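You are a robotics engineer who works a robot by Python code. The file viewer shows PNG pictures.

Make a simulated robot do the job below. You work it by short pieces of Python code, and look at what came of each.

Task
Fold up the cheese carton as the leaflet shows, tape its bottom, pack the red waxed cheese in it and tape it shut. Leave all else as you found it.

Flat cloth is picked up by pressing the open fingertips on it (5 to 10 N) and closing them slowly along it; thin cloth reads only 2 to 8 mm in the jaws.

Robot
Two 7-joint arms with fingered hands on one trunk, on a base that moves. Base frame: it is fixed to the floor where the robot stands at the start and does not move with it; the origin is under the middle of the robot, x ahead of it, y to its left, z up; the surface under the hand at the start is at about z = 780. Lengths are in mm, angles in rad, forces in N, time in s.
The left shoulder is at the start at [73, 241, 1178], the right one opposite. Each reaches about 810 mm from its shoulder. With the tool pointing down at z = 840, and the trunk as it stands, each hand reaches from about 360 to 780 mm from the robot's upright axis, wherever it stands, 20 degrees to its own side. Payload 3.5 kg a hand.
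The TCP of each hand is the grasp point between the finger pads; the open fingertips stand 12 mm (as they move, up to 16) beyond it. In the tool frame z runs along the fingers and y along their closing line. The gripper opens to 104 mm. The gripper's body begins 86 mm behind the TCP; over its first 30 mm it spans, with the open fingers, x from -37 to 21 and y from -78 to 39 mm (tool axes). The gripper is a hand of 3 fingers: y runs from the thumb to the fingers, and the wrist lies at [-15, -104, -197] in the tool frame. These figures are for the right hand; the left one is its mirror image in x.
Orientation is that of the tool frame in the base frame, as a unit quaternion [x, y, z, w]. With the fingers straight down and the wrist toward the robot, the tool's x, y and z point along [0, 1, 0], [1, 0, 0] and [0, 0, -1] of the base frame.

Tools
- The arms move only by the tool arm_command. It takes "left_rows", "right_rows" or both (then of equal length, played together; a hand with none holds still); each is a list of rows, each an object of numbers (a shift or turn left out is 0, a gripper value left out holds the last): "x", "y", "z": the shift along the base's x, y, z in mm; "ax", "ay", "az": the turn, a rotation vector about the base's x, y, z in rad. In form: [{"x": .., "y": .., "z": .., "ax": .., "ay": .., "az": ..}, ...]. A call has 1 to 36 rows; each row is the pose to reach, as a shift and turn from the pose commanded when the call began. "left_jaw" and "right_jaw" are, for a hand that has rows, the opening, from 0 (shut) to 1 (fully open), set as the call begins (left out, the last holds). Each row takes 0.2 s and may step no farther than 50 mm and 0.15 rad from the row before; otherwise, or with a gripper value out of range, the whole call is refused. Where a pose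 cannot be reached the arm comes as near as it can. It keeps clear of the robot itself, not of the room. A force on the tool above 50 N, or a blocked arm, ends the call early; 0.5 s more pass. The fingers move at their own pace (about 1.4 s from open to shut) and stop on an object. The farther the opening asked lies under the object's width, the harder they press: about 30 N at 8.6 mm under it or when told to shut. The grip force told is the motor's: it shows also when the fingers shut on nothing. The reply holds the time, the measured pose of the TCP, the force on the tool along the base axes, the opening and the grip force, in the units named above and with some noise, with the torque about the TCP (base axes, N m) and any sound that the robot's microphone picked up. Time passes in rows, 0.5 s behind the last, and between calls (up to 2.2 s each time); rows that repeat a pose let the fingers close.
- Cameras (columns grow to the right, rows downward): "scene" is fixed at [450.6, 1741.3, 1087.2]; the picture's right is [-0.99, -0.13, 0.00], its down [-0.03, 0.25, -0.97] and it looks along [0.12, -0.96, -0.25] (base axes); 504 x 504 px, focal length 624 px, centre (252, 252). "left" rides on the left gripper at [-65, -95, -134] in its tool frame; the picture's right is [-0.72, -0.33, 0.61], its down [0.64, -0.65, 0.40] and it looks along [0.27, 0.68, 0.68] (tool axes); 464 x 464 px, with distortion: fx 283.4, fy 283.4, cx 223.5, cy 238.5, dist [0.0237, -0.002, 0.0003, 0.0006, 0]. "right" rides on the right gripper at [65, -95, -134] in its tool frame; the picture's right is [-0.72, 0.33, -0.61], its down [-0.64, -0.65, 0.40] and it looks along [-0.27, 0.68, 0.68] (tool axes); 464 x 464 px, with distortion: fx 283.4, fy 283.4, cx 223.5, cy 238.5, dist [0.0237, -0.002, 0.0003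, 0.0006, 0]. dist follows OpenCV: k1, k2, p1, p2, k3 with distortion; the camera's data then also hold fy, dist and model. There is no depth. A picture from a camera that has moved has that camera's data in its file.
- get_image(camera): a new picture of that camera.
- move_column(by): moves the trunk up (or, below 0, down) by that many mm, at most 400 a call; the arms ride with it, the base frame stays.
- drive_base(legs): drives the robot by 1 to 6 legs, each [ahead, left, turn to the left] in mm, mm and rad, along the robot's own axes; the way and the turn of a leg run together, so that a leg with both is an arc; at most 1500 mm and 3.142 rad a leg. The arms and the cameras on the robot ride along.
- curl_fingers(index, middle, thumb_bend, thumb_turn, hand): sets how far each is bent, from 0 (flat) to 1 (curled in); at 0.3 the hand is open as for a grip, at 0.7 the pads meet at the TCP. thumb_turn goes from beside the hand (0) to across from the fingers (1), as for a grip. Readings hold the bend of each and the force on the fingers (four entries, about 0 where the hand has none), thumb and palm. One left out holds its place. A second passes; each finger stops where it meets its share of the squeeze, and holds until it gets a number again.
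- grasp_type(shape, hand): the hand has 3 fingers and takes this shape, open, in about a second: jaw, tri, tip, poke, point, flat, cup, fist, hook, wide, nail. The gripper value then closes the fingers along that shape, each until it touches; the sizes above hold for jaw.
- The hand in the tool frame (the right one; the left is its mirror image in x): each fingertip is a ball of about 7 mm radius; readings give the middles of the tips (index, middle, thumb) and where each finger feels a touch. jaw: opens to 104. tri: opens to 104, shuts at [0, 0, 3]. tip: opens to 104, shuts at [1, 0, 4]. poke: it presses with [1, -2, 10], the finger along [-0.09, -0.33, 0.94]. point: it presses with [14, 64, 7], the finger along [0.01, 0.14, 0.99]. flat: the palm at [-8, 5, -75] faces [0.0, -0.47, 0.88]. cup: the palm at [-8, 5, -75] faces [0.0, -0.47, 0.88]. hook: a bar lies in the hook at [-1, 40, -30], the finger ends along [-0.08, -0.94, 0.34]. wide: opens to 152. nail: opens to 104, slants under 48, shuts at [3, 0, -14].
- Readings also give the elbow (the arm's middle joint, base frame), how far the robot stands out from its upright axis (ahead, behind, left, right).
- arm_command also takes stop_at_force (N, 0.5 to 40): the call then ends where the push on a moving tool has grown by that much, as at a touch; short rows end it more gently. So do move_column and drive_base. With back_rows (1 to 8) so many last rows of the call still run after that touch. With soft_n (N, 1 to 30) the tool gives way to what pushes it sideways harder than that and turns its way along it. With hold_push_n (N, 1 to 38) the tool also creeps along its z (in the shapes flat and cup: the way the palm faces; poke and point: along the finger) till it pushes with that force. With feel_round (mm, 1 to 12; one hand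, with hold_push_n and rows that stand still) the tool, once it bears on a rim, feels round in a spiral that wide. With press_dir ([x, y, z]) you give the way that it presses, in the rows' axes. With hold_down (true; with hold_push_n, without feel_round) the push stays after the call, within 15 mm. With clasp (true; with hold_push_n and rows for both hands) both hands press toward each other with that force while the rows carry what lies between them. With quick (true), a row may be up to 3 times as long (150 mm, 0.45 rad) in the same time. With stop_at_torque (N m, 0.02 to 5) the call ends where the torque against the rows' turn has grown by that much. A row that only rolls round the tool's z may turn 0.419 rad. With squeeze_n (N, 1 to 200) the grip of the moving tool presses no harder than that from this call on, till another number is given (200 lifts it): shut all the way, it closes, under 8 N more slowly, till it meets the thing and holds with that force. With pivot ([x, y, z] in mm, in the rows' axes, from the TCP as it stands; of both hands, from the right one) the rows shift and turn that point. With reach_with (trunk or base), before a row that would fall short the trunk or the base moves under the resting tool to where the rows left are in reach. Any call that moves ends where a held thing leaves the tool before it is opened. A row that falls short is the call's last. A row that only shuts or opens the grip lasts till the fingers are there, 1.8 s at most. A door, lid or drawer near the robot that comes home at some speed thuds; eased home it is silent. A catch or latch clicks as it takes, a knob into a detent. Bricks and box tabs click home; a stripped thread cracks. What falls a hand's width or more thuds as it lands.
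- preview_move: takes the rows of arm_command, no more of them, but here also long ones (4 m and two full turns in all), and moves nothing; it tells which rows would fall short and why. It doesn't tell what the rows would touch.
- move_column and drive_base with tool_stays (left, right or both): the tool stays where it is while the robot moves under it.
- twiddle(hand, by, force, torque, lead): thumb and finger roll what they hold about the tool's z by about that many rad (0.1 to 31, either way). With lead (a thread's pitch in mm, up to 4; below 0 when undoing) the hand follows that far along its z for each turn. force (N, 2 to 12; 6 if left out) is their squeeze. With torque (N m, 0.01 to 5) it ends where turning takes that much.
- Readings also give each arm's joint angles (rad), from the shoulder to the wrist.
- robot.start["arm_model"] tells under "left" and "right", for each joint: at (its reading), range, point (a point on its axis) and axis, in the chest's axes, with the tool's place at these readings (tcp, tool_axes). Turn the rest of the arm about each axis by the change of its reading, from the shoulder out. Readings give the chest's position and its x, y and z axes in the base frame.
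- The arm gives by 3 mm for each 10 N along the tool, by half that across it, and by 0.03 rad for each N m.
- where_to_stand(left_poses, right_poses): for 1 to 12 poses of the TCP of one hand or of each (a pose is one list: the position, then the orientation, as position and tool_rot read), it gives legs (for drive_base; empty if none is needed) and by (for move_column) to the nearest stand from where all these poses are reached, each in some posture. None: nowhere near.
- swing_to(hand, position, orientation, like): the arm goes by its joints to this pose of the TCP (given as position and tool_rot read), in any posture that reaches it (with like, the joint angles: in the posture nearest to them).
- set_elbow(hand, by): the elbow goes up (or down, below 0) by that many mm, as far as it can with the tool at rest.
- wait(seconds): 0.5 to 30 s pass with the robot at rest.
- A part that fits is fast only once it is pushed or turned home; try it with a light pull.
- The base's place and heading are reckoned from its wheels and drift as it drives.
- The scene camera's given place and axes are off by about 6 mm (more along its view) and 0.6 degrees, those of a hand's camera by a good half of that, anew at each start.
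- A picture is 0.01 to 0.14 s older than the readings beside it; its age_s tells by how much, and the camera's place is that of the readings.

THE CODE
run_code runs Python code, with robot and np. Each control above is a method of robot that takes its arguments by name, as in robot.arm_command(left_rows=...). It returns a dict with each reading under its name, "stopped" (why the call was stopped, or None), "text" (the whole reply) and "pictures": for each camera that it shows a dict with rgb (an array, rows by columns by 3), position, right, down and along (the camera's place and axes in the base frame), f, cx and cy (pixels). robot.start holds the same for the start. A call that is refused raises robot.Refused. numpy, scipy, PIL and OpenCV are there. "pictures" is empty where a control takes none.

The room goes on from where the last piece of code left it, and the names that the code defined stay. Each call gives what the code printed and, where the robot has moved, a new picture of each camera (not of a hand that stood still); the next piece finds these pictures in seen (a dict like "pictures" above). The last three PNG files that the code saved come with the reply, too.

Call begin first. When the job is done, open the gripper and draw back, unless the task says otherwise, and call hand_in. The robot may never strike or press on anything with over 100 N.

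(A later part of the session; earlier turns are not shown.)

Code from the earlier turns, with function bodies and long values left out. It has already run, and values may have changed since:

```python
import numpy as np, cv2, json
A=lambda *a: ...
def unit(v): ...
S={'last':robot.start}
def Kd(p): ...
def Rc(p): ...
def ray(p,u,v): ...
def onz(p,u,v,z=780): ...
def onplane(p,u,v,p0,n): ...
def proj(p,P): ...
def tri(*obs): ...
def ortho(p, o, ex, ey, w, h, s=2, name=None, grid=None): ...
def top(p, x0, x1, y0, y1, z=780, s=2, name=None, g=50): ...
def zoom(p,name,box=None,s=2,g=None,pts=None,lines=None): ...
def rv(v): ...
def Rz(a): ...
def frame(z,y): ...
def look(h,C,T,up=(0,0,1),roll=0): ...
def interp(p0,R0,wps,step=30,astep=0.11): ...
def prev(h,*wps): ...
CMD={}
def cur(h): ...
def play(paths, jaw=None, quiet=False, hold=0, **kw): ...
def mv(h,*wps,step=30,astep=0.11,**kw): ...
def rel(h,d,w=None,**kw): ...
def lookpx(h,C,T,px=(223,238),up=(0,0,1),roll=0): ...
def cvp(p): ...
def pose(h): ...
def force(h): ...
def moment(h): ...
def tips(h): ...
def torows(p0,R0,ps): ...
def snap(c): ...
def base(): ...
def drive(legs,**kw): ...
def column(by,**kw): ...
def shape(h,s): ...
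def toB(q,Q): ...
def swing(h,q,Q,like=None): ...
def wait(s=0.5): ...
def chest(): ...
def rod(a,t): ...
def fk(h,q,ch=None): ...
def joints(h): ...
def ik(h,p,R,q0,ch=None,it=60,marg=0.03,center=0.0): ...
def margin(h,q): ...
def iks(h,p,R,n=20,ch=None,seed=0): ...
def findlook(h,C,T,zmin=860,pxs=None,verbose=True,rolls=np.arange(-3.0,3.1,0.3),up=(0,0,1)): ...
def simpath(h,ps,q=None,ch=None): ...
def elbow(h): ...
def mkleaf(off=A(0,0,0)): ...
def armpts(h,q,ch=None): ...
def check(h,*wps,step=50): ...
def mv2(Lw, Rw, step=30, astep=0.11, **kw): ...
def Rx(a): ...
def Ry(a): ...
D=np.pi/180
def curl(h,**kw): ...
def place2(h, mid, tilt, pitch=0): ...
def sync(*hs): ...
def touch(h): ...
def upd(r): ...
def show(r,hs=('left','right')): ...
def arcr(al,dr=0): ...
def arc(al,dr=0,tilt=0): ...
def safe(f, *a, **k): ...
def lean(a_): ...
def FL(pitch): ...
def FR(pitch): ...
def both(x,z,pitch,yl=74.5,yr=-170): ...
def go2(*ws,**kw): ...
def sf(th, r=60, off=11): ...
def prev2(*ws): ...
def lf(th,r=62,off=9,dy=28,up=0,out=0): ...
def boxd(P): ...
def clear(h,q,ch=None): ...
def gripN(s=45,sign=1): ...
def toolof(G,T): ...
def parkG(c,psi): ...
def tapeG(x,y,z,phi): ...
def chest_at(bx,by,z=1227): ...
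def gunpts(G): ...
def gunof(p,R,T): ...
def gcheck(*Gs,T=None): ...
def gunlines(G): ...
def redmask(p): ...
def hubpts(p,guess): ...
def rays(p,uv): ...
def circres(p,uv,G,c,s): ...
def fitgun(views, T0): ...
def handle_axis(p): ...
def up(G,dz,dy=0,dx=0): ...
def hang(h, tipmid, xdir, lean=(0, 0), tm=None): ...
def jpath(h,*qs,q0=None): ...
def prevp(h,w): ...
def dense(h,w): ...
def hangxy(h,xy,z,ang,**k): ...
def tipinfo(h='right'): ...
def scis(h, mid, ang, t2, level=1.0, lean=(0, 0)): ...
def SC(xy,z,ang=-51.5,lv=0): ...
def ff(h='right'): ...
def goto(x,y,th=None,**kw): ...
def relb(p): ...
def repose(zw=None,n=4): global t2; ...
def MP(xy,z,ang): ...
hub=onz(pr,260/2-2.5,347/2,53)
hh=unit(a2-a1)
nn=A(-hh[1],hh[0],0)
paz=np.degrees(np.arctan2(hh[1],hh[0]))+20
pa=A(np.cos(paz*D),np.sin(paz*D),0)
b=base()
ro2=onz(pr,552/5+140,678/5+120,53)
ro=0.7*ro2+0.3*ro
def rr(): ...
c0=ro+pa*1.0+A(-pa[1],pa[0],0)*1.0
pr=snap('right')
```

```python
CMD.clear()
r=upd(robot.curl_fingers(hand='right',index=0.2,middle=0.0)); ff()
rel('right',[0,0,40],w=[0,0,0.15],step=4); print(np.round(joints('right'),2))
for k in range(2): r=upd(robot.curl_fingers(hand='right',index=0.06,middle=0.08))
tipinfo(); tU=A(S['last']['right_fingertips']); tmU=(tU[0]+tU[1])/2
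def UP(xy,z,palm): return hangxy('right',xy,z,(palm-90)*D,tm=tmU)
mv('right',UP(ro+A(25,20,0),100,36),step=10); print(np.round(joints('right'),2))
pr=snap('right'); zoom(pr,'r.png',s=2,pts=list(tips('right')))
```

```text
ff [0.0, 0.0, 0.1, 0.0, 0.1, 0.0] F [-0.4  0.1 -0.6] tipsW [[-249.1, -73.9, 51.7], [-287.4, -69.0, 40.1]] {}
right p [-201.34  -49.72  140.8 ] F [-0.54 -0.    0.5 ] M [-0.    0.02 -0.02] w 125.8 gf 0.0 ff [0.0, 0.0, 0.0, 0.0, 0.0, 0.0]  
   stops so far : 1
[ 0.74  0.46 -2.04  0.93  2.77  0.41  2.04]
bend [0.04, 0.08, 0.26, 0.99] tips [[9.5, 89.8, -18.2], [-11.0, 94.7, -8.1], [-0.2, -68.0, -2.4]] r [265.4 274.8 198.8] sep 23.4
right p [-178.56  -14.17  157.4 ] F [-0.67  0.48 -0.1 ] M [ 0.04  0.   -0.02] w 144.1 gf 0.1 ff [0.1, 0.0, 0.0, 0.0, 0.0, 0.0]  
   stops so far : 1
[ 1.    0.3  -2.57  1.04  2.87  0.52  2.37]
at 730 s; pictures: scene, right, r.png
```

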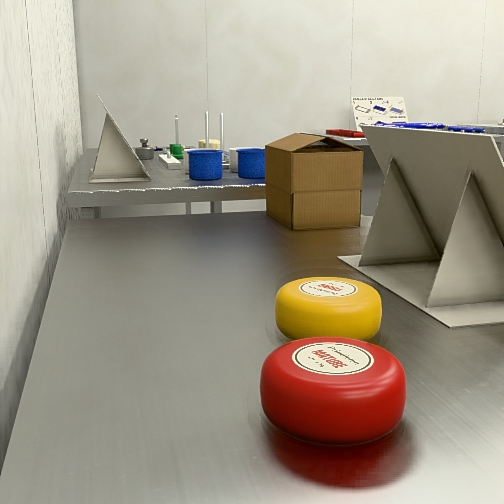

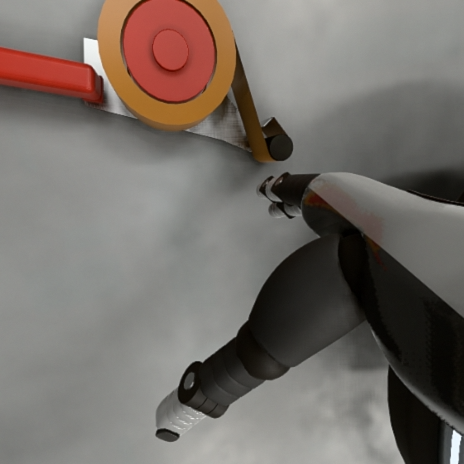

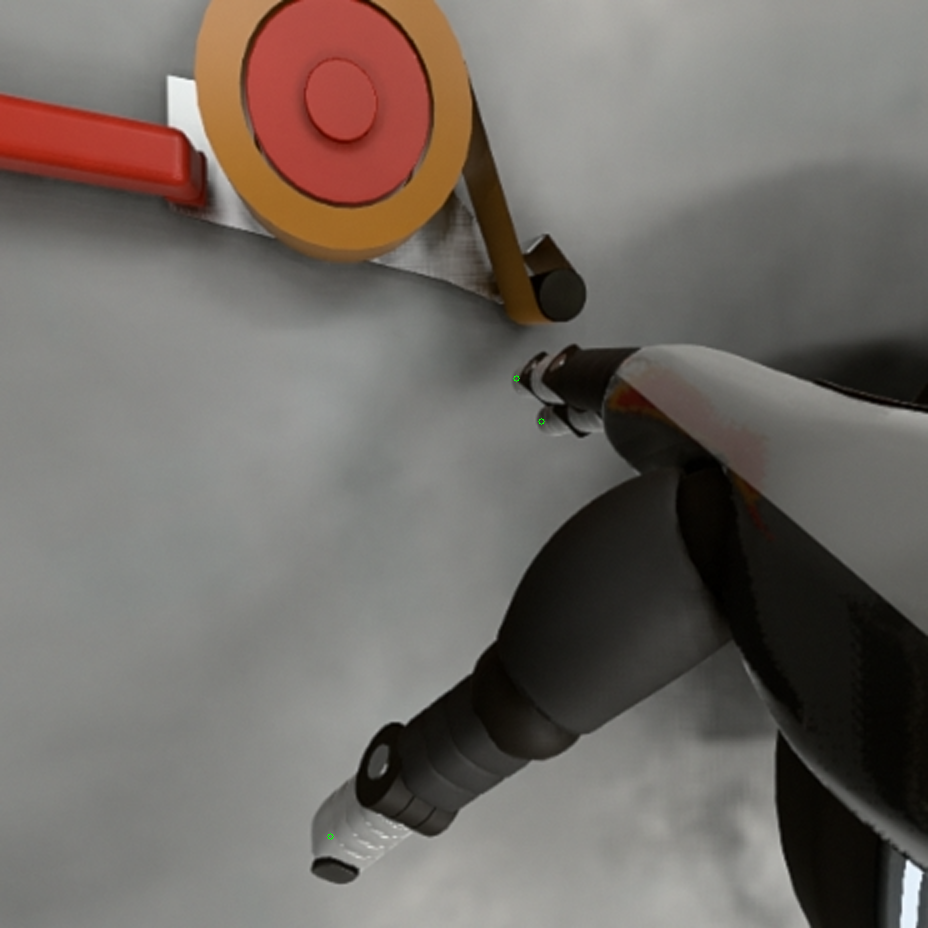

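```python
def gunmeas(pr,hubpx,ropx):
    global hub,ro,hh,nn
    hub=onz(pr,hubpx[0]-2.5,hubpx[1],53); ro=onz(pr,ropx[0]-2.5,ropx[1],53); d=unit(hub-ro); a=np.arctan2(d[1],d[0])+np.arctan2(59.6,106)
    hh=A(np.cos(a),np.sin(a),0); nn=A(-hh[1],hh[0],0); print('hub',np.round(hub,1),'roller',np.round(ro,1),'dist',round(np.linalg.norm(hub-ro),1),'handle az',round(np.degrees(a),1))
gunmeas(pr,(337/2,100/2),(561/2,295/2))
def fixarm(palm=None,z=130):
    global b
    column(160); b=base(); cp,cR=chest(); sh=cp+cR@A(20,-240.5,0)
    w=UP(sh[:2]+Rz(b[2])[:2,:2]@A(70,-60),z+170,np.degrees(b[2])+40 if palm is None else palm)
    q=ik('right',w[0],w[1],A(0.1,0.1,0,1.2,0.2,-0.6,2.4))[0]; print(np.round(q,2))
    swing('right',w[0],w[1],like=[float(x) for x in q]); print(np.round(joints('right'),2))
    column(-161); print(np.round(joints('right'),2)); ff()
fixarm()
```

```text
hub [-190.9 -179.4   53. ] roller [-274.8  -90.5   53. ] dist 122.2 handle az -17.3
left p [-538.38  658.21  355.5 ] F [ 0.13 -0.48 -0.1 ] M [ 0.01 -0.01  0.02] w 61.9 gf 0.1 ff [0.1, 0.0, 0.0, 0.0, 0.1, 0.0]  
right p [-100.4     5.14  362.8 ] F [ 0.18  0.47 -0.4 ] M [-0.01 -0.03 -0.02] w 144.1 gf 0.0 ff [0.0, 0.0, 0.0, 0.0, 0.0, 0.1]  
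   stops so far : 1
   the right hand was carried 82.0 mm aside : 
chest [-466.5, -21.9, 1066.4] [-161.0, 593.0]
[-0.2   0.19 -0.07  1.28  0.43 -0.71  2.29]
right p [-235.61  -62.43  357.6 ] F [-0.06  0.13  0.1 ] M [-0.    0.02  0.  ] w 144.4 gf 0.0 ff [0.0, 0.2, 0.1, 0.1, 0.1, 0.0]  
   stops so far : 1
[-0.21  0.17 -0.03  1.28  0.42 -0.73  2.26]
left p [-537.02  658.11  194.6 ] F [ 0.18 -0.93 -0.2 ] M [-0.01 -0.03  0.  ] w 61.9 gf 0.2 ff [0.0, 0.0, 0.1, 0.0, 0.1, 0.1]  
right p [-235.63  -63.6   198.  ] F [ 0.09 -0.04  0.  ] M [-0.01 -0.02  0.01] w 144.4 gf 0.0 ff [0.1, 0.0, 0.0, 0.0, 0.0, 0.0]  
   stops so far : 1
chest [-406.1, 22.0, 906.4] [0.0, 754.0]
[-0.15  0.21 -0.08  1.34  0.46 -0.59  2.27]
ff [0.1, 0.0, 0.0, 0.0, 0.0, 0.0] F [ 0.1 -0.   0. ] tipsW [[-272.0, -128.6, 143.2], [-288.4, -112.7, 135.1]] {}
at 740 s; pictures: scene, right
```

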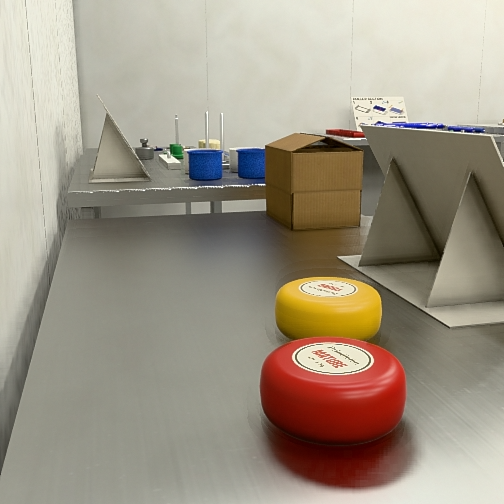

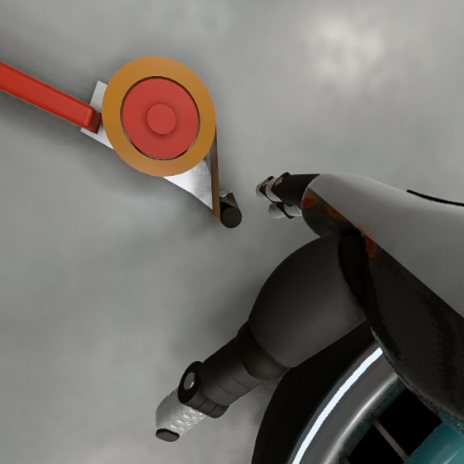

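```python
b=base(); IC=hub+20*unit(hub-ro); rad=unit(ro-IC); tan=A(-rad[1],rad[0],0); taz=np.degrees(np.arctan2(tan[1],tan[0])); print(IC,taz)
f0=ro-tan*26; print(relb(f0))
drive([[float(relb(f0)[0]-225),float(relb(f0)[1]+270),0]]); b=base(); print(relb(f0))
mv('right',UP(f0,90,taz+180),step=15,quiet=True)
mv('right',UP(f0,51,taz+180),step=3,stop_at_force=3); print(np.round(joints('right'),2)); ff()
pr=snap('right'); zoom(pr,'r.png',box=(140,80,340,280),s=5,pts=list(tips('right'))+[ro])
```

```text
[-177.2  -193.94   53.  ] -136.65643747327647
[ 216.3 -259.3]
left p [-549.03  666.12  194.  ] F [-0.32  0.55  0.1 ] M [-0.02 -0.02  0.02] w 61.9 gf 0.1 ff [0.0, 0.0, 0.0, 0.0, 0.0, 0.0]  
right p [-246.94  -54.9   198.9 ] F [-0.67 -0.06  0.3 ] M [ 0.06 -0.03  0.02] w 144.4 gf 0.1 ff [0.0, 0.1, 0.1, 0.0, 0.0, 0.0]  
   stops so far : 1
base [-545.79  134.91    0.25]
[ 229.8 -272.6]
right p [-201.24  -26.35  108.9 ] F [-0.56  0.76 -0.2 ] M [-0.01  0.02  0.02] w 144.4 gf 0.2 ff [0.0, 0.0, 0.0, 0.0, 0.0, 0.1]  
   stops so far : 1
[ 0.36  0.11 -0.25  0.44  0.88 -0.2   2.05]
ff [0.0, 0.0, 0.0, 0.0, 0.0, 0.1] F [-0.6  0.8 -0.2] tipsW [[-249.1, -83.4, 54.1], [-262.2, -64.7, 45.9]] {}
at 745 s; pictures: scene, right, left, r.png
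```

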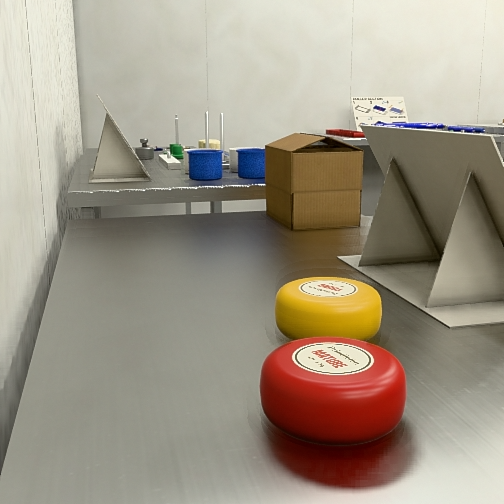

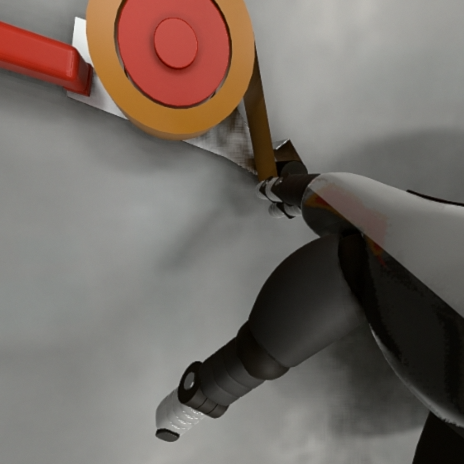

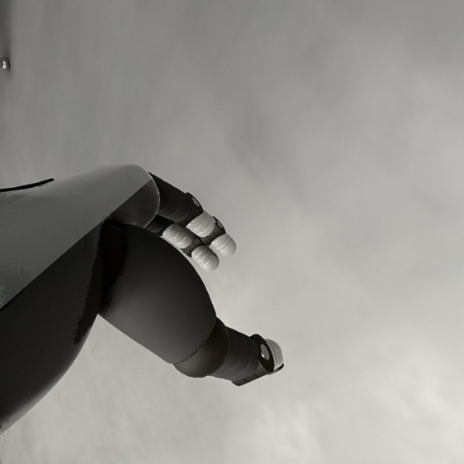

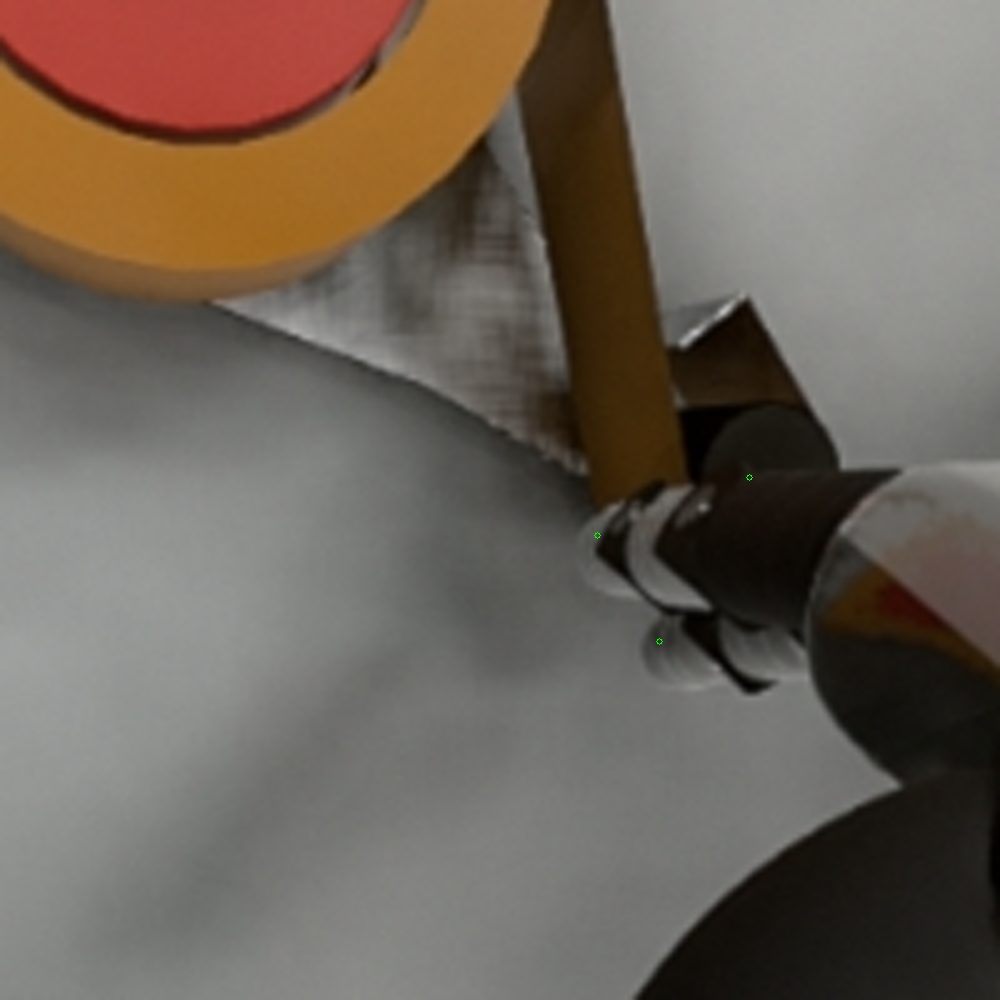

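```python
def arc(IC,th,**kw):
    global b
    b=base(); X,Y=relb(IC); r=drive([[th*Y,-th*X,th]],**kw); b=base(); print('IC rel before',X,Y,'after',relb(IC)); return r
arc(IC,30*D,stop_at_force=12); ff()
pr=snap('right'); zoom(pr,'r.png',s=2,pts=list(tips('right')))
```

```text
left p [-932.73  369.39  194.3 ] F [-0.33 -0.84  0.4 ] M [ 0.01 -0.    0.01] w 61.9 gf 0.1 ff [0.0, 0.1, 0.0, 0.0, 0.1, 0.0]  
right p [-281.83  -51.05  108.4 ] F [ 0.72 -0.07  0.6 ] M [-0.01 -0.04  0.07] w 149.7 gf 0.8 ff [0.8, 0.0, 0.0, 0.0, 0.0, 0.0] touch [array([-299.16, -137.17,   48.42]), None, None]
   stops so far : 1
base [-659.09  -89.99    0.78]
IC rel before 276.2 -409.4 after [ 269.9 -412.5]
ff [0.8, 0.0, 0.0, 0.0, 0.0, 0.0] F [ 0.7 -0.1  0.6] tipsW [[-294.4, -132.4, 53.5], [-315.5, -116.3, 46.5]] {'right_touch': [[9.9, 103.4, -22.9], None, None]}
at 751 s; pictures: scene, right, left, r.png
```

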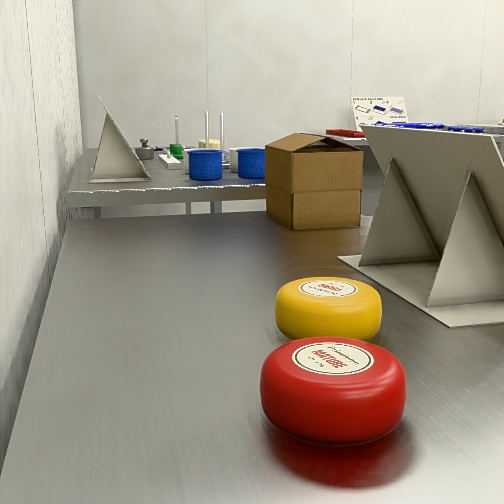

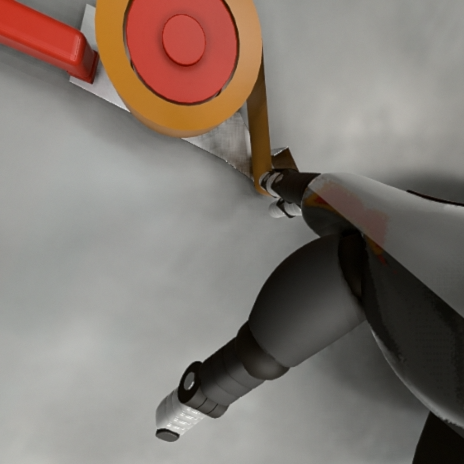

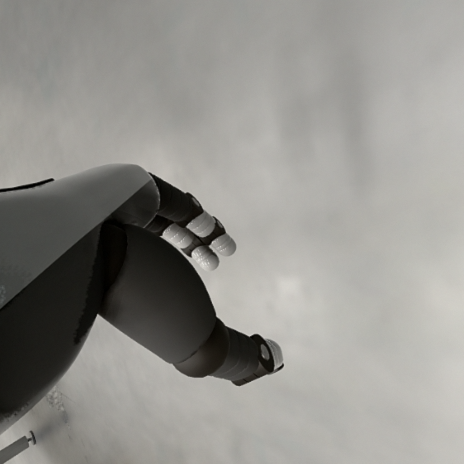

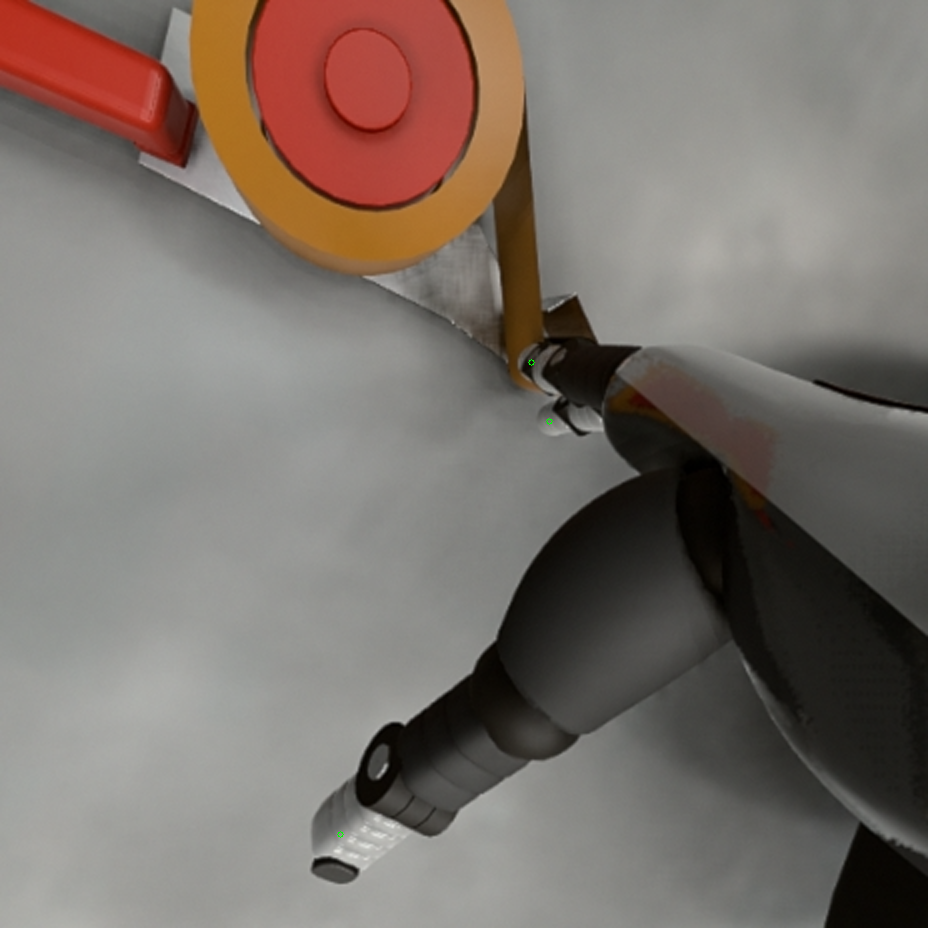

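```python
arc(IC,30*D,stop_at_force=12); ff()
arc(IC,30*D,stop_at_force=12); ff()
CMD.clear(); p,R=pose('right'); pal=R@A(0,-0.7,0.7); pal=unit(A(pal[0],pal[1],0))
rel('right',pal*10+A(0,0,10),step=4,quiet=True); rel('right',[0,0,70],step=10); print(np.round(joints('right'),2))
pr=snap('right'); zoom(pr,'r.png',s=2,pts=list(tips('right')))
```

```text
left p [-1113.62   -80.21   195.1 ] F [-0.68 -0.38  0.9 ] M [-0.03  0.01  0.  ] w 61.9 gf 0.0 ff [0.1, 0.0, 0.0, 0.0, 0.0, 0.0]  
right p [-338.8  -117.27  109.3 ] F [ 0.58 -0.44 -0.5 ] M [ 0.   -0.02  0.  ] w 157.3 gf 0.1 ff [0.0, 0.0, 0.0, 0.0, 0.0, 0.0]  
   stops so far : 1
base [-647.93 -338.98    1.3 ]
IC rel before 269.9 -412.5 after [ 264.4 -415.6]
ff [0.0, 0.0, 0.0, 0.0, 0.0, 0.0] F [ 0.6 -0.4 -0.5] tipsW [[-302.8, -202.3, 56.5], [-334.3, -190.5, 46.5]] {}
left p [-1048.11  -556.07   193.9 ] F [-0.18  0.93 -0.5 ] M [ 0.    0.   -0.03] w 61.9 gf 0.0 ff [0.1, 0.1, 0.0, 0.0, 0.0, 0.0]  
right p [-355.69 -205.14  109.1 ] F [ 0.34 -0.78 -0.7 ] M [0.   0.03 0.02] w 157.3 gf 0.0 ff [0.1, 0.0, 0.0, 0.0, 0.0, 0.0]  
   stops so far : 1
base [-511.54 -551.49    1.82]
IC rel before 264.4 -415.6 after [ 263.6 -412.5]
ff [0.1, 0.0, 0.0, 0.0, 0.0, 0.0] F [ 0.3 -0.8 -0.7] tipsW [[-282.3, -261.0, 56.3], [-315.5, -266.3, 46.2]] {}
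right p [-363.48 -196.2   189.1 ] F [-0.07 -0.19  0.9 ] M [ 0.03 -0.02  0.  ] w 157.3 gf 0.1 ff [0.0, 0.0, 0.0, 0.1, 0.0, 0.0]  
   stops so far : 1
[-0.02  0.09 -0.04  1.28  0.29 -0.65  2.49]
at 765 s; pictures: scene, right, left, r.png
```

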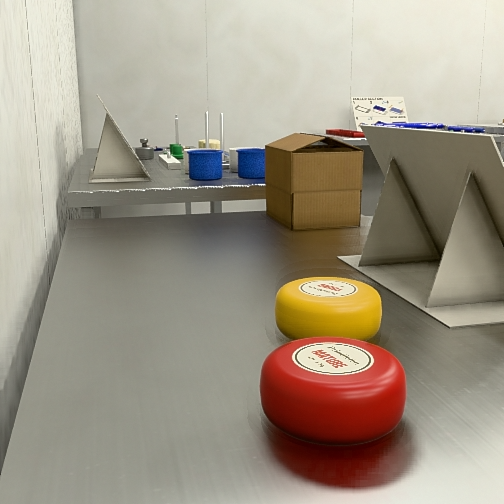

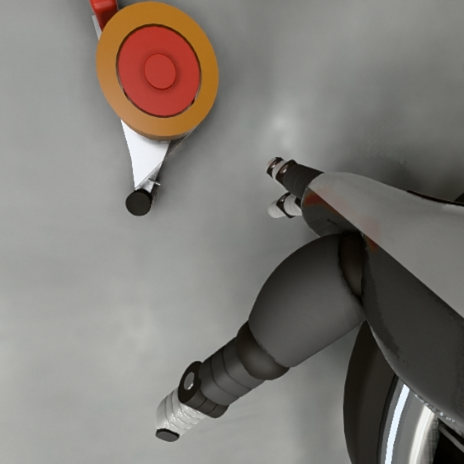

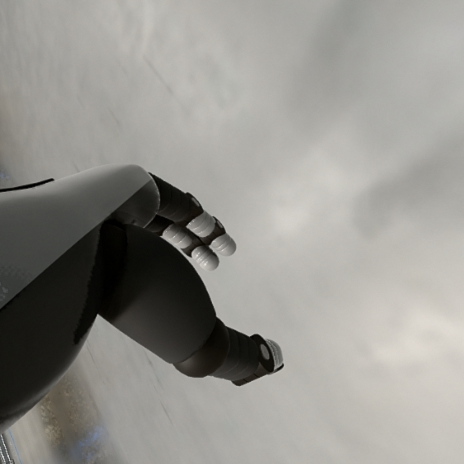

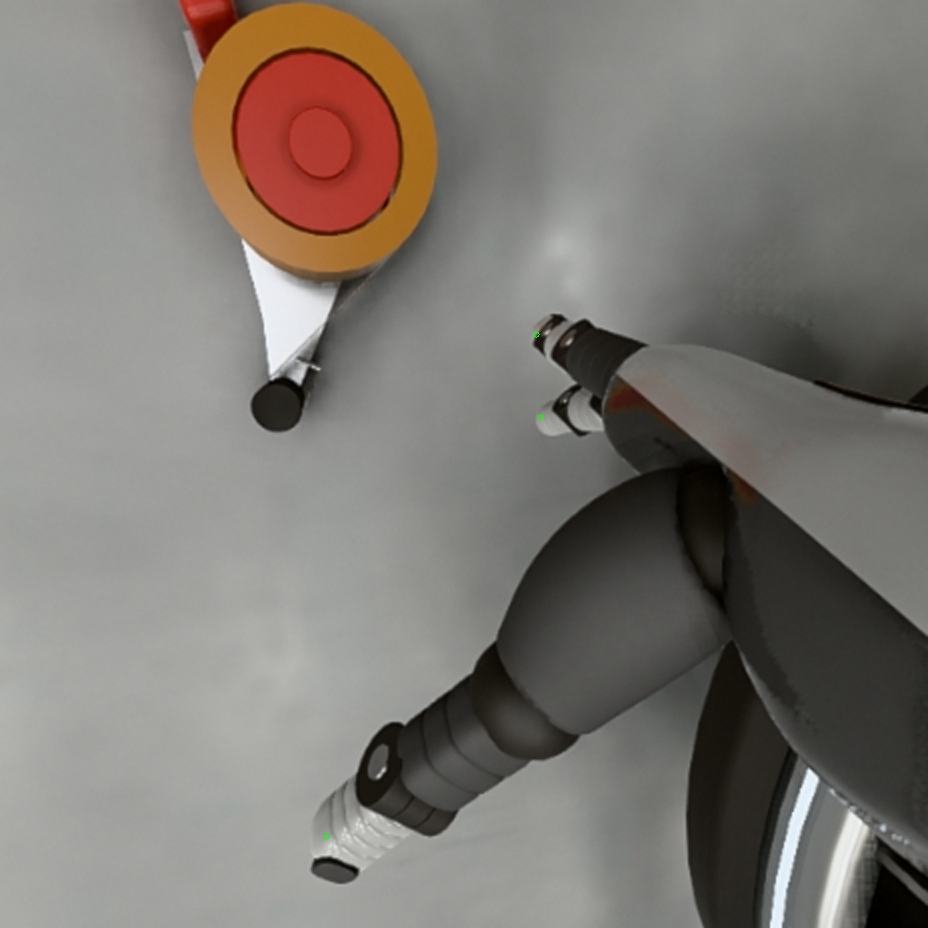

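```python
gunmeas(pr,(316/2,141/2),(277/2,405/2))
rel('right',[0,0,30],quiet=True)
shape('right','wide'); rel('right',[0,0,1],jaw=1.0,hold=6,quiet=True); tipinfo()
tU=A(S['last']['right_fingertips']); tmU=(tU[0]+tU[1])/2
print(base(),relb(ro))
```

```text
hub [-201.8 -177.6   53. ] roller [-318.5 -146.1   53. ] dist 120.9 handle az 14.3
right p [-365.23 -197.67  218.6 ] F [0.3  0.21 0.1 ] M [ 0.   -0.02 -0.01] w 149.8 gf 0.1 ff [0.0, 0.0, 0.1, 0.0, 0.0, 0.0]  
   stops so far : 1
[[6.7, 85.3, -15.1], [-10.8, 84.9, -12.7], [-1.5, -83.1, -14.6]]
bend [0.14, 0.16, 0.0, 1.0] tips [[6.0, 83.5, -13.4], [-11.3, 83.4, -13.0], [0.2, -83.0, -14.8]] r [263.8 263.2 184.4] sep 17.3
[-511.6  -551.36    1.82] [ 344.9 -287.3]
at 768 s; pictures: scene, right
```

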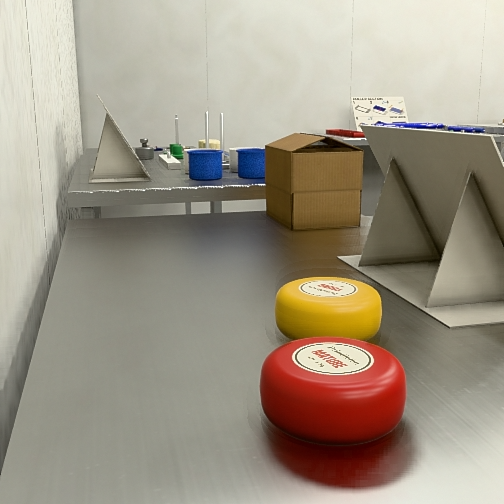

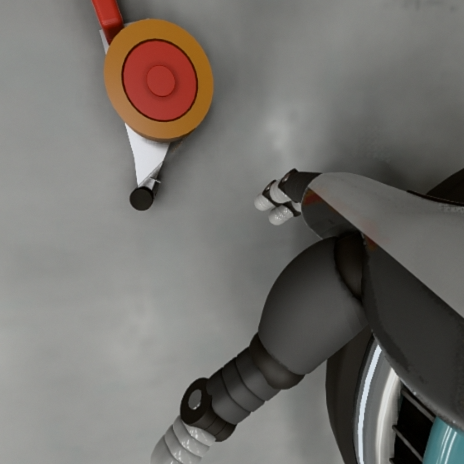

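```python
shape('right','flat'); wait(2); tipinfo()
tU=A(S['last']['right_fingertips']); tmU=(tU[0]+tU[1])/2; tm=tU[1]
f0=hub+168*hh+(23-11-8-14)*nn; print(f0)
hd=np.arctan2(nn[1],nn[0]); bt=f0[:2]-Rz(hd)[:2,:2]@A(222,-272); print(bt,np.linalg.norm(bt-hub[:2]))
goto(bt[0],-520); goto(bt[0],bt[1],hd); b=base(); print(relb(f0))
mv('right',MP(f0,120,np.degrees(hd)-90+10),step=15); print(np.round(joints('right'),2))
pr=snap('right'); zoom(pr,'r.png',s=2,pts=list(tips('right'))+[hub,A(f0[0],f0[1],45)])
```

```text
right p [-364.52 -197.51  219.3 ] F [ 0.46  0.36 -1.  ] M [ 0.    0.   -0.04] w 96.1 gf 0.0 ff [0.0, 0.0, 0.0, 0.1, 0.0, 0.0]  
   stops so far : 1
[[11.6, 94.3, -24.5], [-10.9, 106.2, -19.3], [55.5, 48.0, -44.9]]
left p [-1048.07  -555.98   193.9 ] F [0.02 0.12 0.11] M [-0.01 -0.05  0.  ] w 61.9 gf 0.1 ff [0.1, 0.0, 0.1, 0.0, 0.0, 0.1]  
right p [-364.56 -197.61  219.3 ] F [ 0.08 -0.05  0.07] M [ 0.01 -0.    0.  ] w 96.1 gf 0.1 ff [0.0, 0.1, 0.0, 0.0, 0.1, 0.0]  
   stops so far : 1
bend [0.01, 0.0, 0.7, 0.0] tips [[12.2, 95.6, -23.9], [-11.2, 105.9, -20.6], [40.0, 56.5, -47.3]] r [266.2 274.8 226.8] sep 25.8
[ -36.5  -145.95   53.  ]
[-245.46 -428.1 ] 254.24397731313127
left p [-784.55 -524.08  194.1 ] F [ 0.8   0.12 -1.2 ] M [0.   0.01 0.  ] w 61.9 gf 0.1 ff [0.1, 0.1, 0.0, 0.1, 0.0, 0.0]  
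right p [-101.28 -164.11  220.2 ] F [ 0.91 -0.14  0.6 ] M [-0.02  0.01  0.03] w 96.1 gf 0.0 ff [0.1, 0.1, 0.0, 0.1, 0.1, 0.1]  
   stops so far : 1
base [-251.89 -516.57    1.82]
left p [-778.41 -435.98  194.2 ] F [ 0.08 -0.35  0.6 ] M [ 0.01 -0.   -0.03] w 61.9 gf 0.1 ff [0.0, 0.0, 0.1, 0.1, 0.0, 0.0]  
right p [-94.69 -78.45 220.6 ] F [ 0.11  0.28 -0.6 ] M [-0.04 -0.01  0.  ] w 96.1 gf 0.0 ff [0.0, 0.0, 0.0, 0.0, 0.1, 0.0]  
   stops so far : 1
base [-247.1  -433.32    1.83]
[ 225.2 -276.1]
right p [-59.1  -63.99 187.6 ] F [ 1.29 -1.36 -0.6 ] M [-0.03  0.    0.02] w 96.1 gf 0.2 ff [0.0, 0.0, 0.0, 0.0, 0.0, 0.0]  
   stops so far : 1
[-0.03  0.    0.12  1.25  0.26 -0.53  2.66]
at 775 s; pictures: scene, right, left, r.png
```

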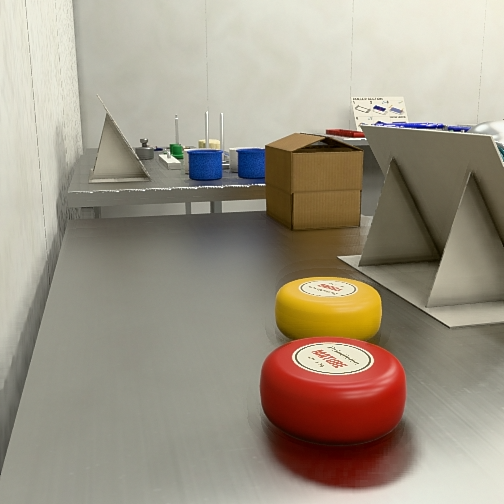

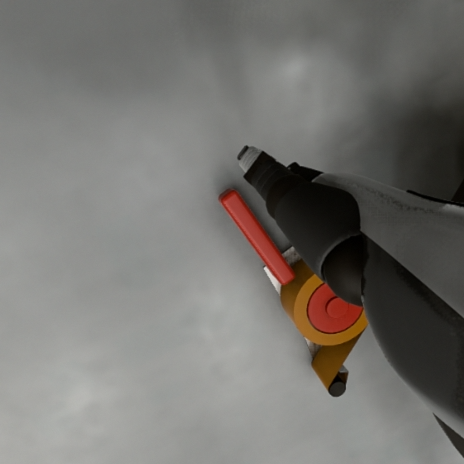

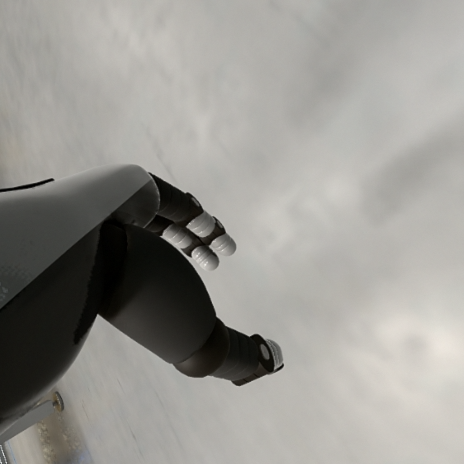

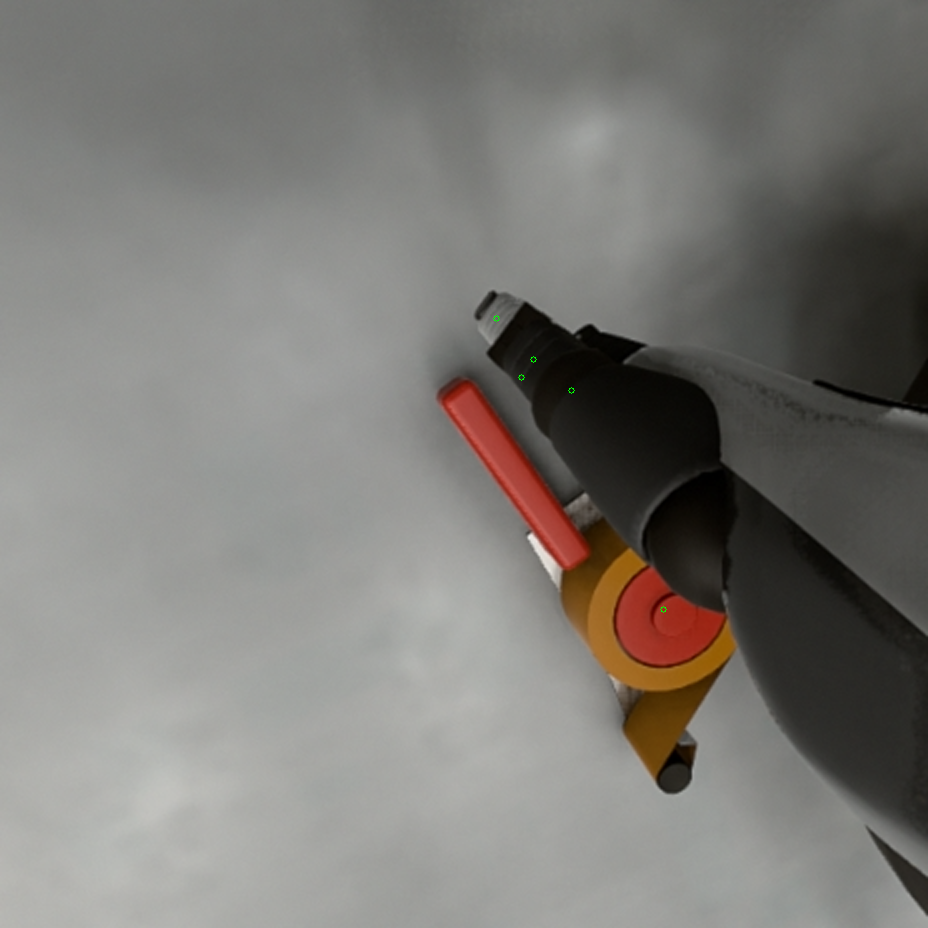

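```python
gunmeas(pr,(668/2,615/2),(675/2,776/2))
he=onz(pr,457/2-2.5,385/2,45); h2=onz(pr,577/2-2.5,562/2,45); hd_=unit(he-h2); print(he,h2,np.degrees(np.arctan2(hd_[1],hd_[0])))
nd=A(-hd_[1],hd_[0],0); f0=he-hd_*38-nd*27; print(relb(f0))
pal=np.degrees(b[2])+5
mv('right',MP(f0,70,pal-90),step=15,quiet=True)
mv('right',MP(f0,43,pal-90),step=3,stop_at_force=3); print(np.round(joints('right'),2)); ff()
IC=hub-hd_*17
arc(IC,31*D,stop_at_force=12); ff()
pr=snap('right'); zoom(pr,'r.png',s=2,pts=list(tips('right')))
```

```text
hub [-206.  -176.5   53. ] roller [-322.3 -146.4   53. ] dist 120.2 handle az 14.8
[ -25.91 -109.78   45.  ] [-151.72 -137.03   45.  ] 12.222186215786074
[ 232.1 -256.4]
right p [-74.71 -60.8  110.6 ] F [-0.74 -0.79  0.  ] M [-0.    0.02 -0.03] w 96.1 gf 0.1 ff [0.1, 0.0, 0.0, 0.0, 0.0, 0.0]  
   stops so far : 1
[ 0.39  0.06 -0.22  0.37  0.67 -0.04  2.62]
ff [0.1, 0.0, 0.0, 0.0, 0.0, 0.0] F [-0.7 -0.8  0. ] tipsW [[-37.4, -132.0, 52.3], [-58.3, -143.7, 42.7]] {}
left p [-569.34 -686.41  194.8 ] F [0.54 0.   0.3 ] M [ 0.03  0.01 -0.05] w 61.9 gf 0.1 ff [0.0, 0.0, 0.0, 0.1, 0.0, 0.0]  
right p [-157.87   -1.84  110.5 ] F [0.51 0.77 0.2 ] M [-0.01  0.04  0.02] w 0.2 gf 0.0 ff [0.0, 0.1, 0.1, 0.0, 0.0, 0.1]  
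   stops so far : 1
base [-111.93 -407.92    2.36]
IC rel before 238.5 -87.3 after [238.7 -84.4]
ff [0.0, 0.1, 0.1, 0.0, 0.0, 0.1] F [0.5 0.8 0.2] tipsW [[-88.1, -44.3, 51.7], [-101.7, -63.8, 42.3]] {}
at 789 s; pictures: scene, right, left, r.png
```

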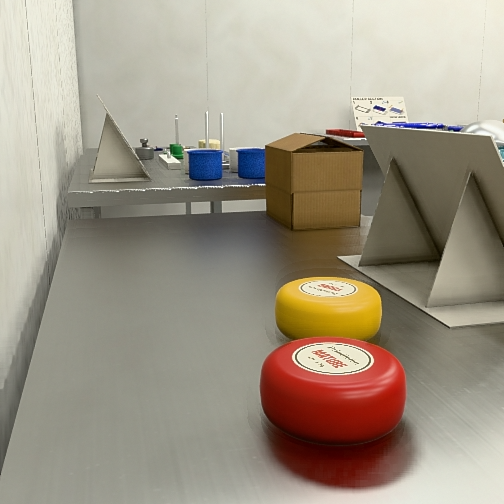

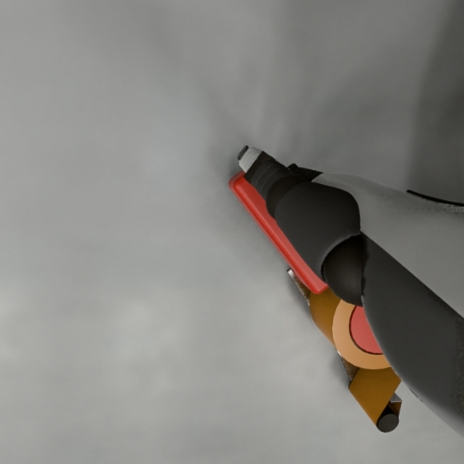

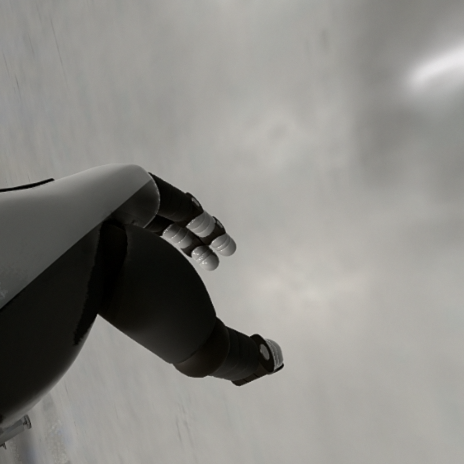

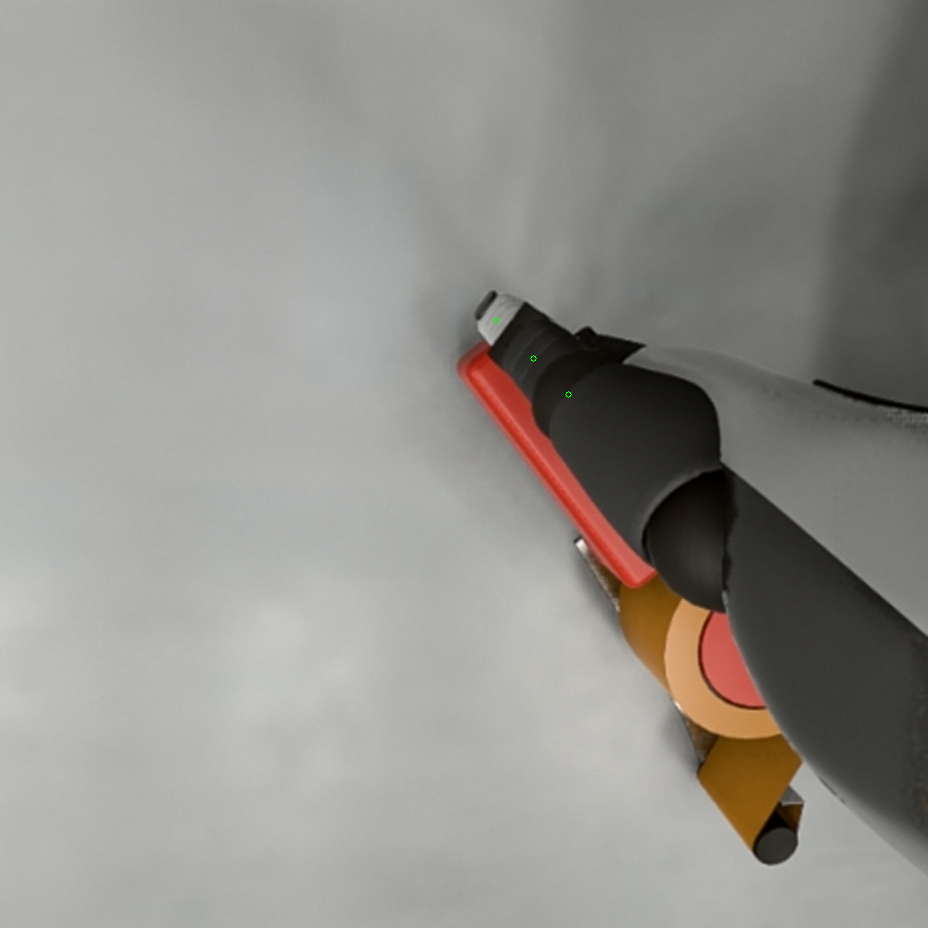

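```python
arc(IC,28*D,stop_at_force=12); ff()
CMD.clear(); p,R=pose('right'); pal=R@A(0,-0.7,0.7); pal=unit(A(pal[0],pal[1],0))
rel('right',-pal*6+A(0,0,12),step=4,quiet=True); rel('right',[0,0,90],step=10); print(np.round(joints('right'),2))
pr=snap('right'); zoom(pr,'r.png',s=2,pts=list(tips('right')))
```

```text
left p [-294.12 -789.6   193.6 ] F [-0.17 -0.15 -0.3 ] M [ 0.01  0.02 -0.02] w 61.9 gf 0.0 ff [0.1, 0.1, 0.0, 0.1, 0.1, 0.0]  
right p [-250.39    7.53  110.3 ] F [ 0.28 -0.11  0.3 ] M [-0.01 -0.03  0.  ] w 0.2 gf 0.0 ff [0.4, 0.4, 0.0, 0.0, 0.0, 0.1] touch [array([-169.53,    2.09,   47.39]), array([-177.07,  -18.69,   41.53]), None]
   stops so far : 1
base [ -20.66 -330.28   -3.43]
IC rel before 238.7 -84.4 after [236.5 -85.8]
ff [0.4, 0.4, 0.0, 0.0, 0.0, 0.1] F [ 0.3 -0.1  0.3] tipsW [[-168.6, 2.8, 51.9], [-171.5, -20.8, 42.3]] {'right_touch': [[11.7, 99.8, -20.7], [-10.1, 102.4, -14.3], None]}
right p [-243.74    5.04  211.4 ] F [-0.21  0.3  -0.9 ] M [ 0.01 -0.01 -0.02] w 0.2 gf 0.1 ff [0.0, 0.1, 0.0, 0.1, 0.0, 0.1]  
   stops so far : 1
[-0.1  -0.03  0.09  1.41  0.13 -0.6   2.87]
at 799 s; pictures: scene, right, left, r.png
```

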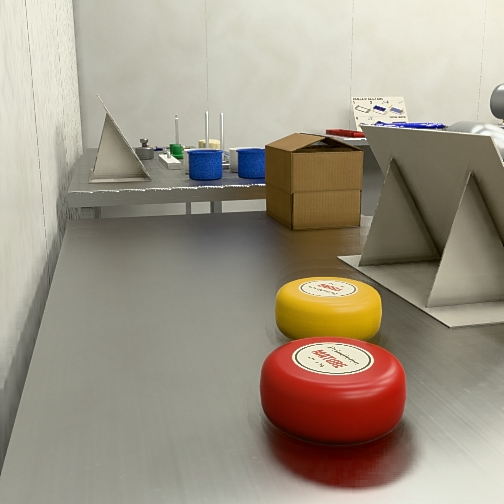

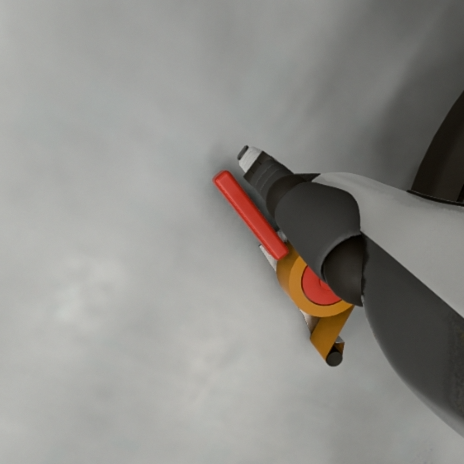

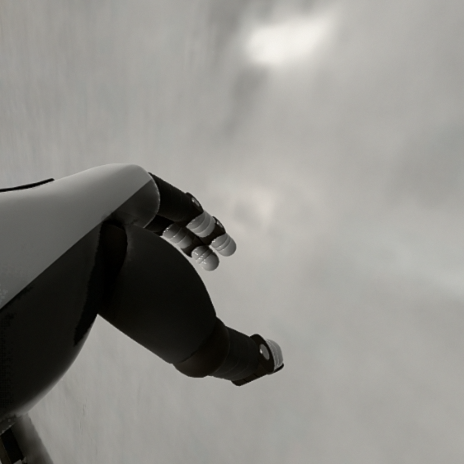

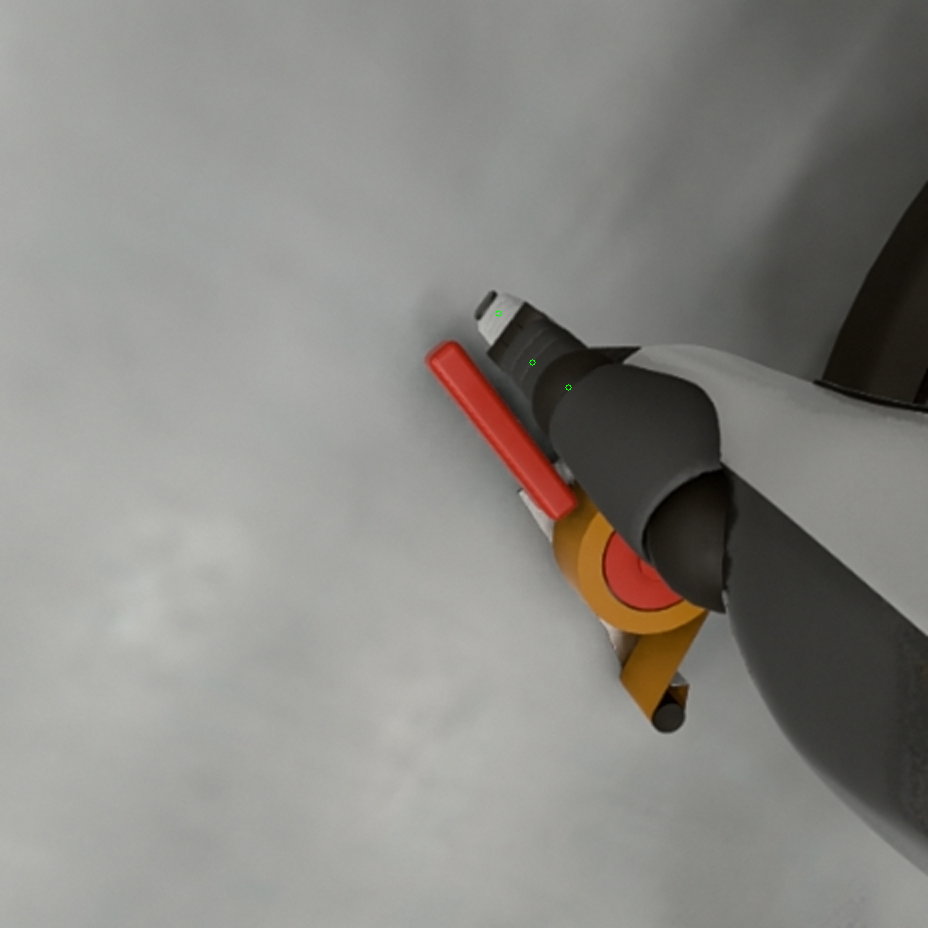

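```python
def wrap(a): return (a+np.pi)%(2*np.pi)-np.pi
def goto(x,y,th=None,**kw):
    global b
    b=base(); d=A(x,y)-b[:2]; c,s=np.cos(b[2]),np.sin(b[2])
    legs=[[c*d[0]+s*d[1],-s*d[0]+c*d[1],0]] if np.linalg.norm(d)>1 else []
    if th is not None and abs(wrap(th-b[2]))>0.015: legs.append([0,0,wrap(th-b[2])])
    r=drive(legs,**kw); b=base(); return r
gunmeas(pr,(651/2,560/2),(668/2,717/2))
goto(-100,-620); goto(-640,-560,0.0); goto(-600,80,0.0)
b=base()
w=hang('right',[b[0]+480,b[1]-290,330],[0.2,-1,0],lean=(1.6,0),tm=tm)
prevp('right',[w])
```

```text
hub [-218.3 -164.9   53. ] roller [-307.  -247.2   53. ] dist 121.0 handle az 72.2
left p [ -375.24 -1072.89   194.4 ] F [0.09 0.5  0.  ] M [ 0.   -0.02  0.04] w 61.9 gf 0.1 ff [0.0, 0.1, 0.0, 0.0, 0.0, 0.0]  
right p [-322.18 -276.08  211.5 ] F [ 0.24 -0.2   0.3 ] M [-0.01  0.   -0.02] w 0.2 gf 0.1 ff [0.0, 0.0, 0.0, 0.0, 0.0, 0.0]  
   stops so far : 1
base [-105.55 -611.13   -3.44]
left p [-488.89  -50.77  194.6 ] F [ 0.02 -0.22 -0.1 ] M [-0.01  0.03  0.  ] w 61.9 gf 0.0 ff [0.0, 0.0, 0.0, 0.0, 0.0, 0.0]  
right p [-324.21 -832.07  211.3 ] F [ 0.69 -0.7   0.3 ] M [ 0.   -0.02 -0.02] w 0.2 gf 0.1 ff [0.1, 0.1, 0.0, 0.1, 0.1, 0.0]  
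   stops so far : 1
base [-625.47 -564.25   -0.02]
left p [-469.93  585.77  194.3 ] F [-0.02  0.22 -1.1 ] M [0.   0.   0.05] w 61.9 gf 0.1 ff [0.0, 0.1, 0.0, 0.0, 0.0, 0.0]  
right p [-294.75 -193.93  211.1 ] F [ 0.41 -0.05  0.3 ] M [ 0.    0.01 -0.01] w 0.2 gf 0.1 ff [0.0, 0.1, 0.1, 0.0, 0.1, 0.0]  
   stops so far : 1
base [-605.87   74.2    -0.01]
   every row is in reach
at 814 s; pictures: scene, right, left
```

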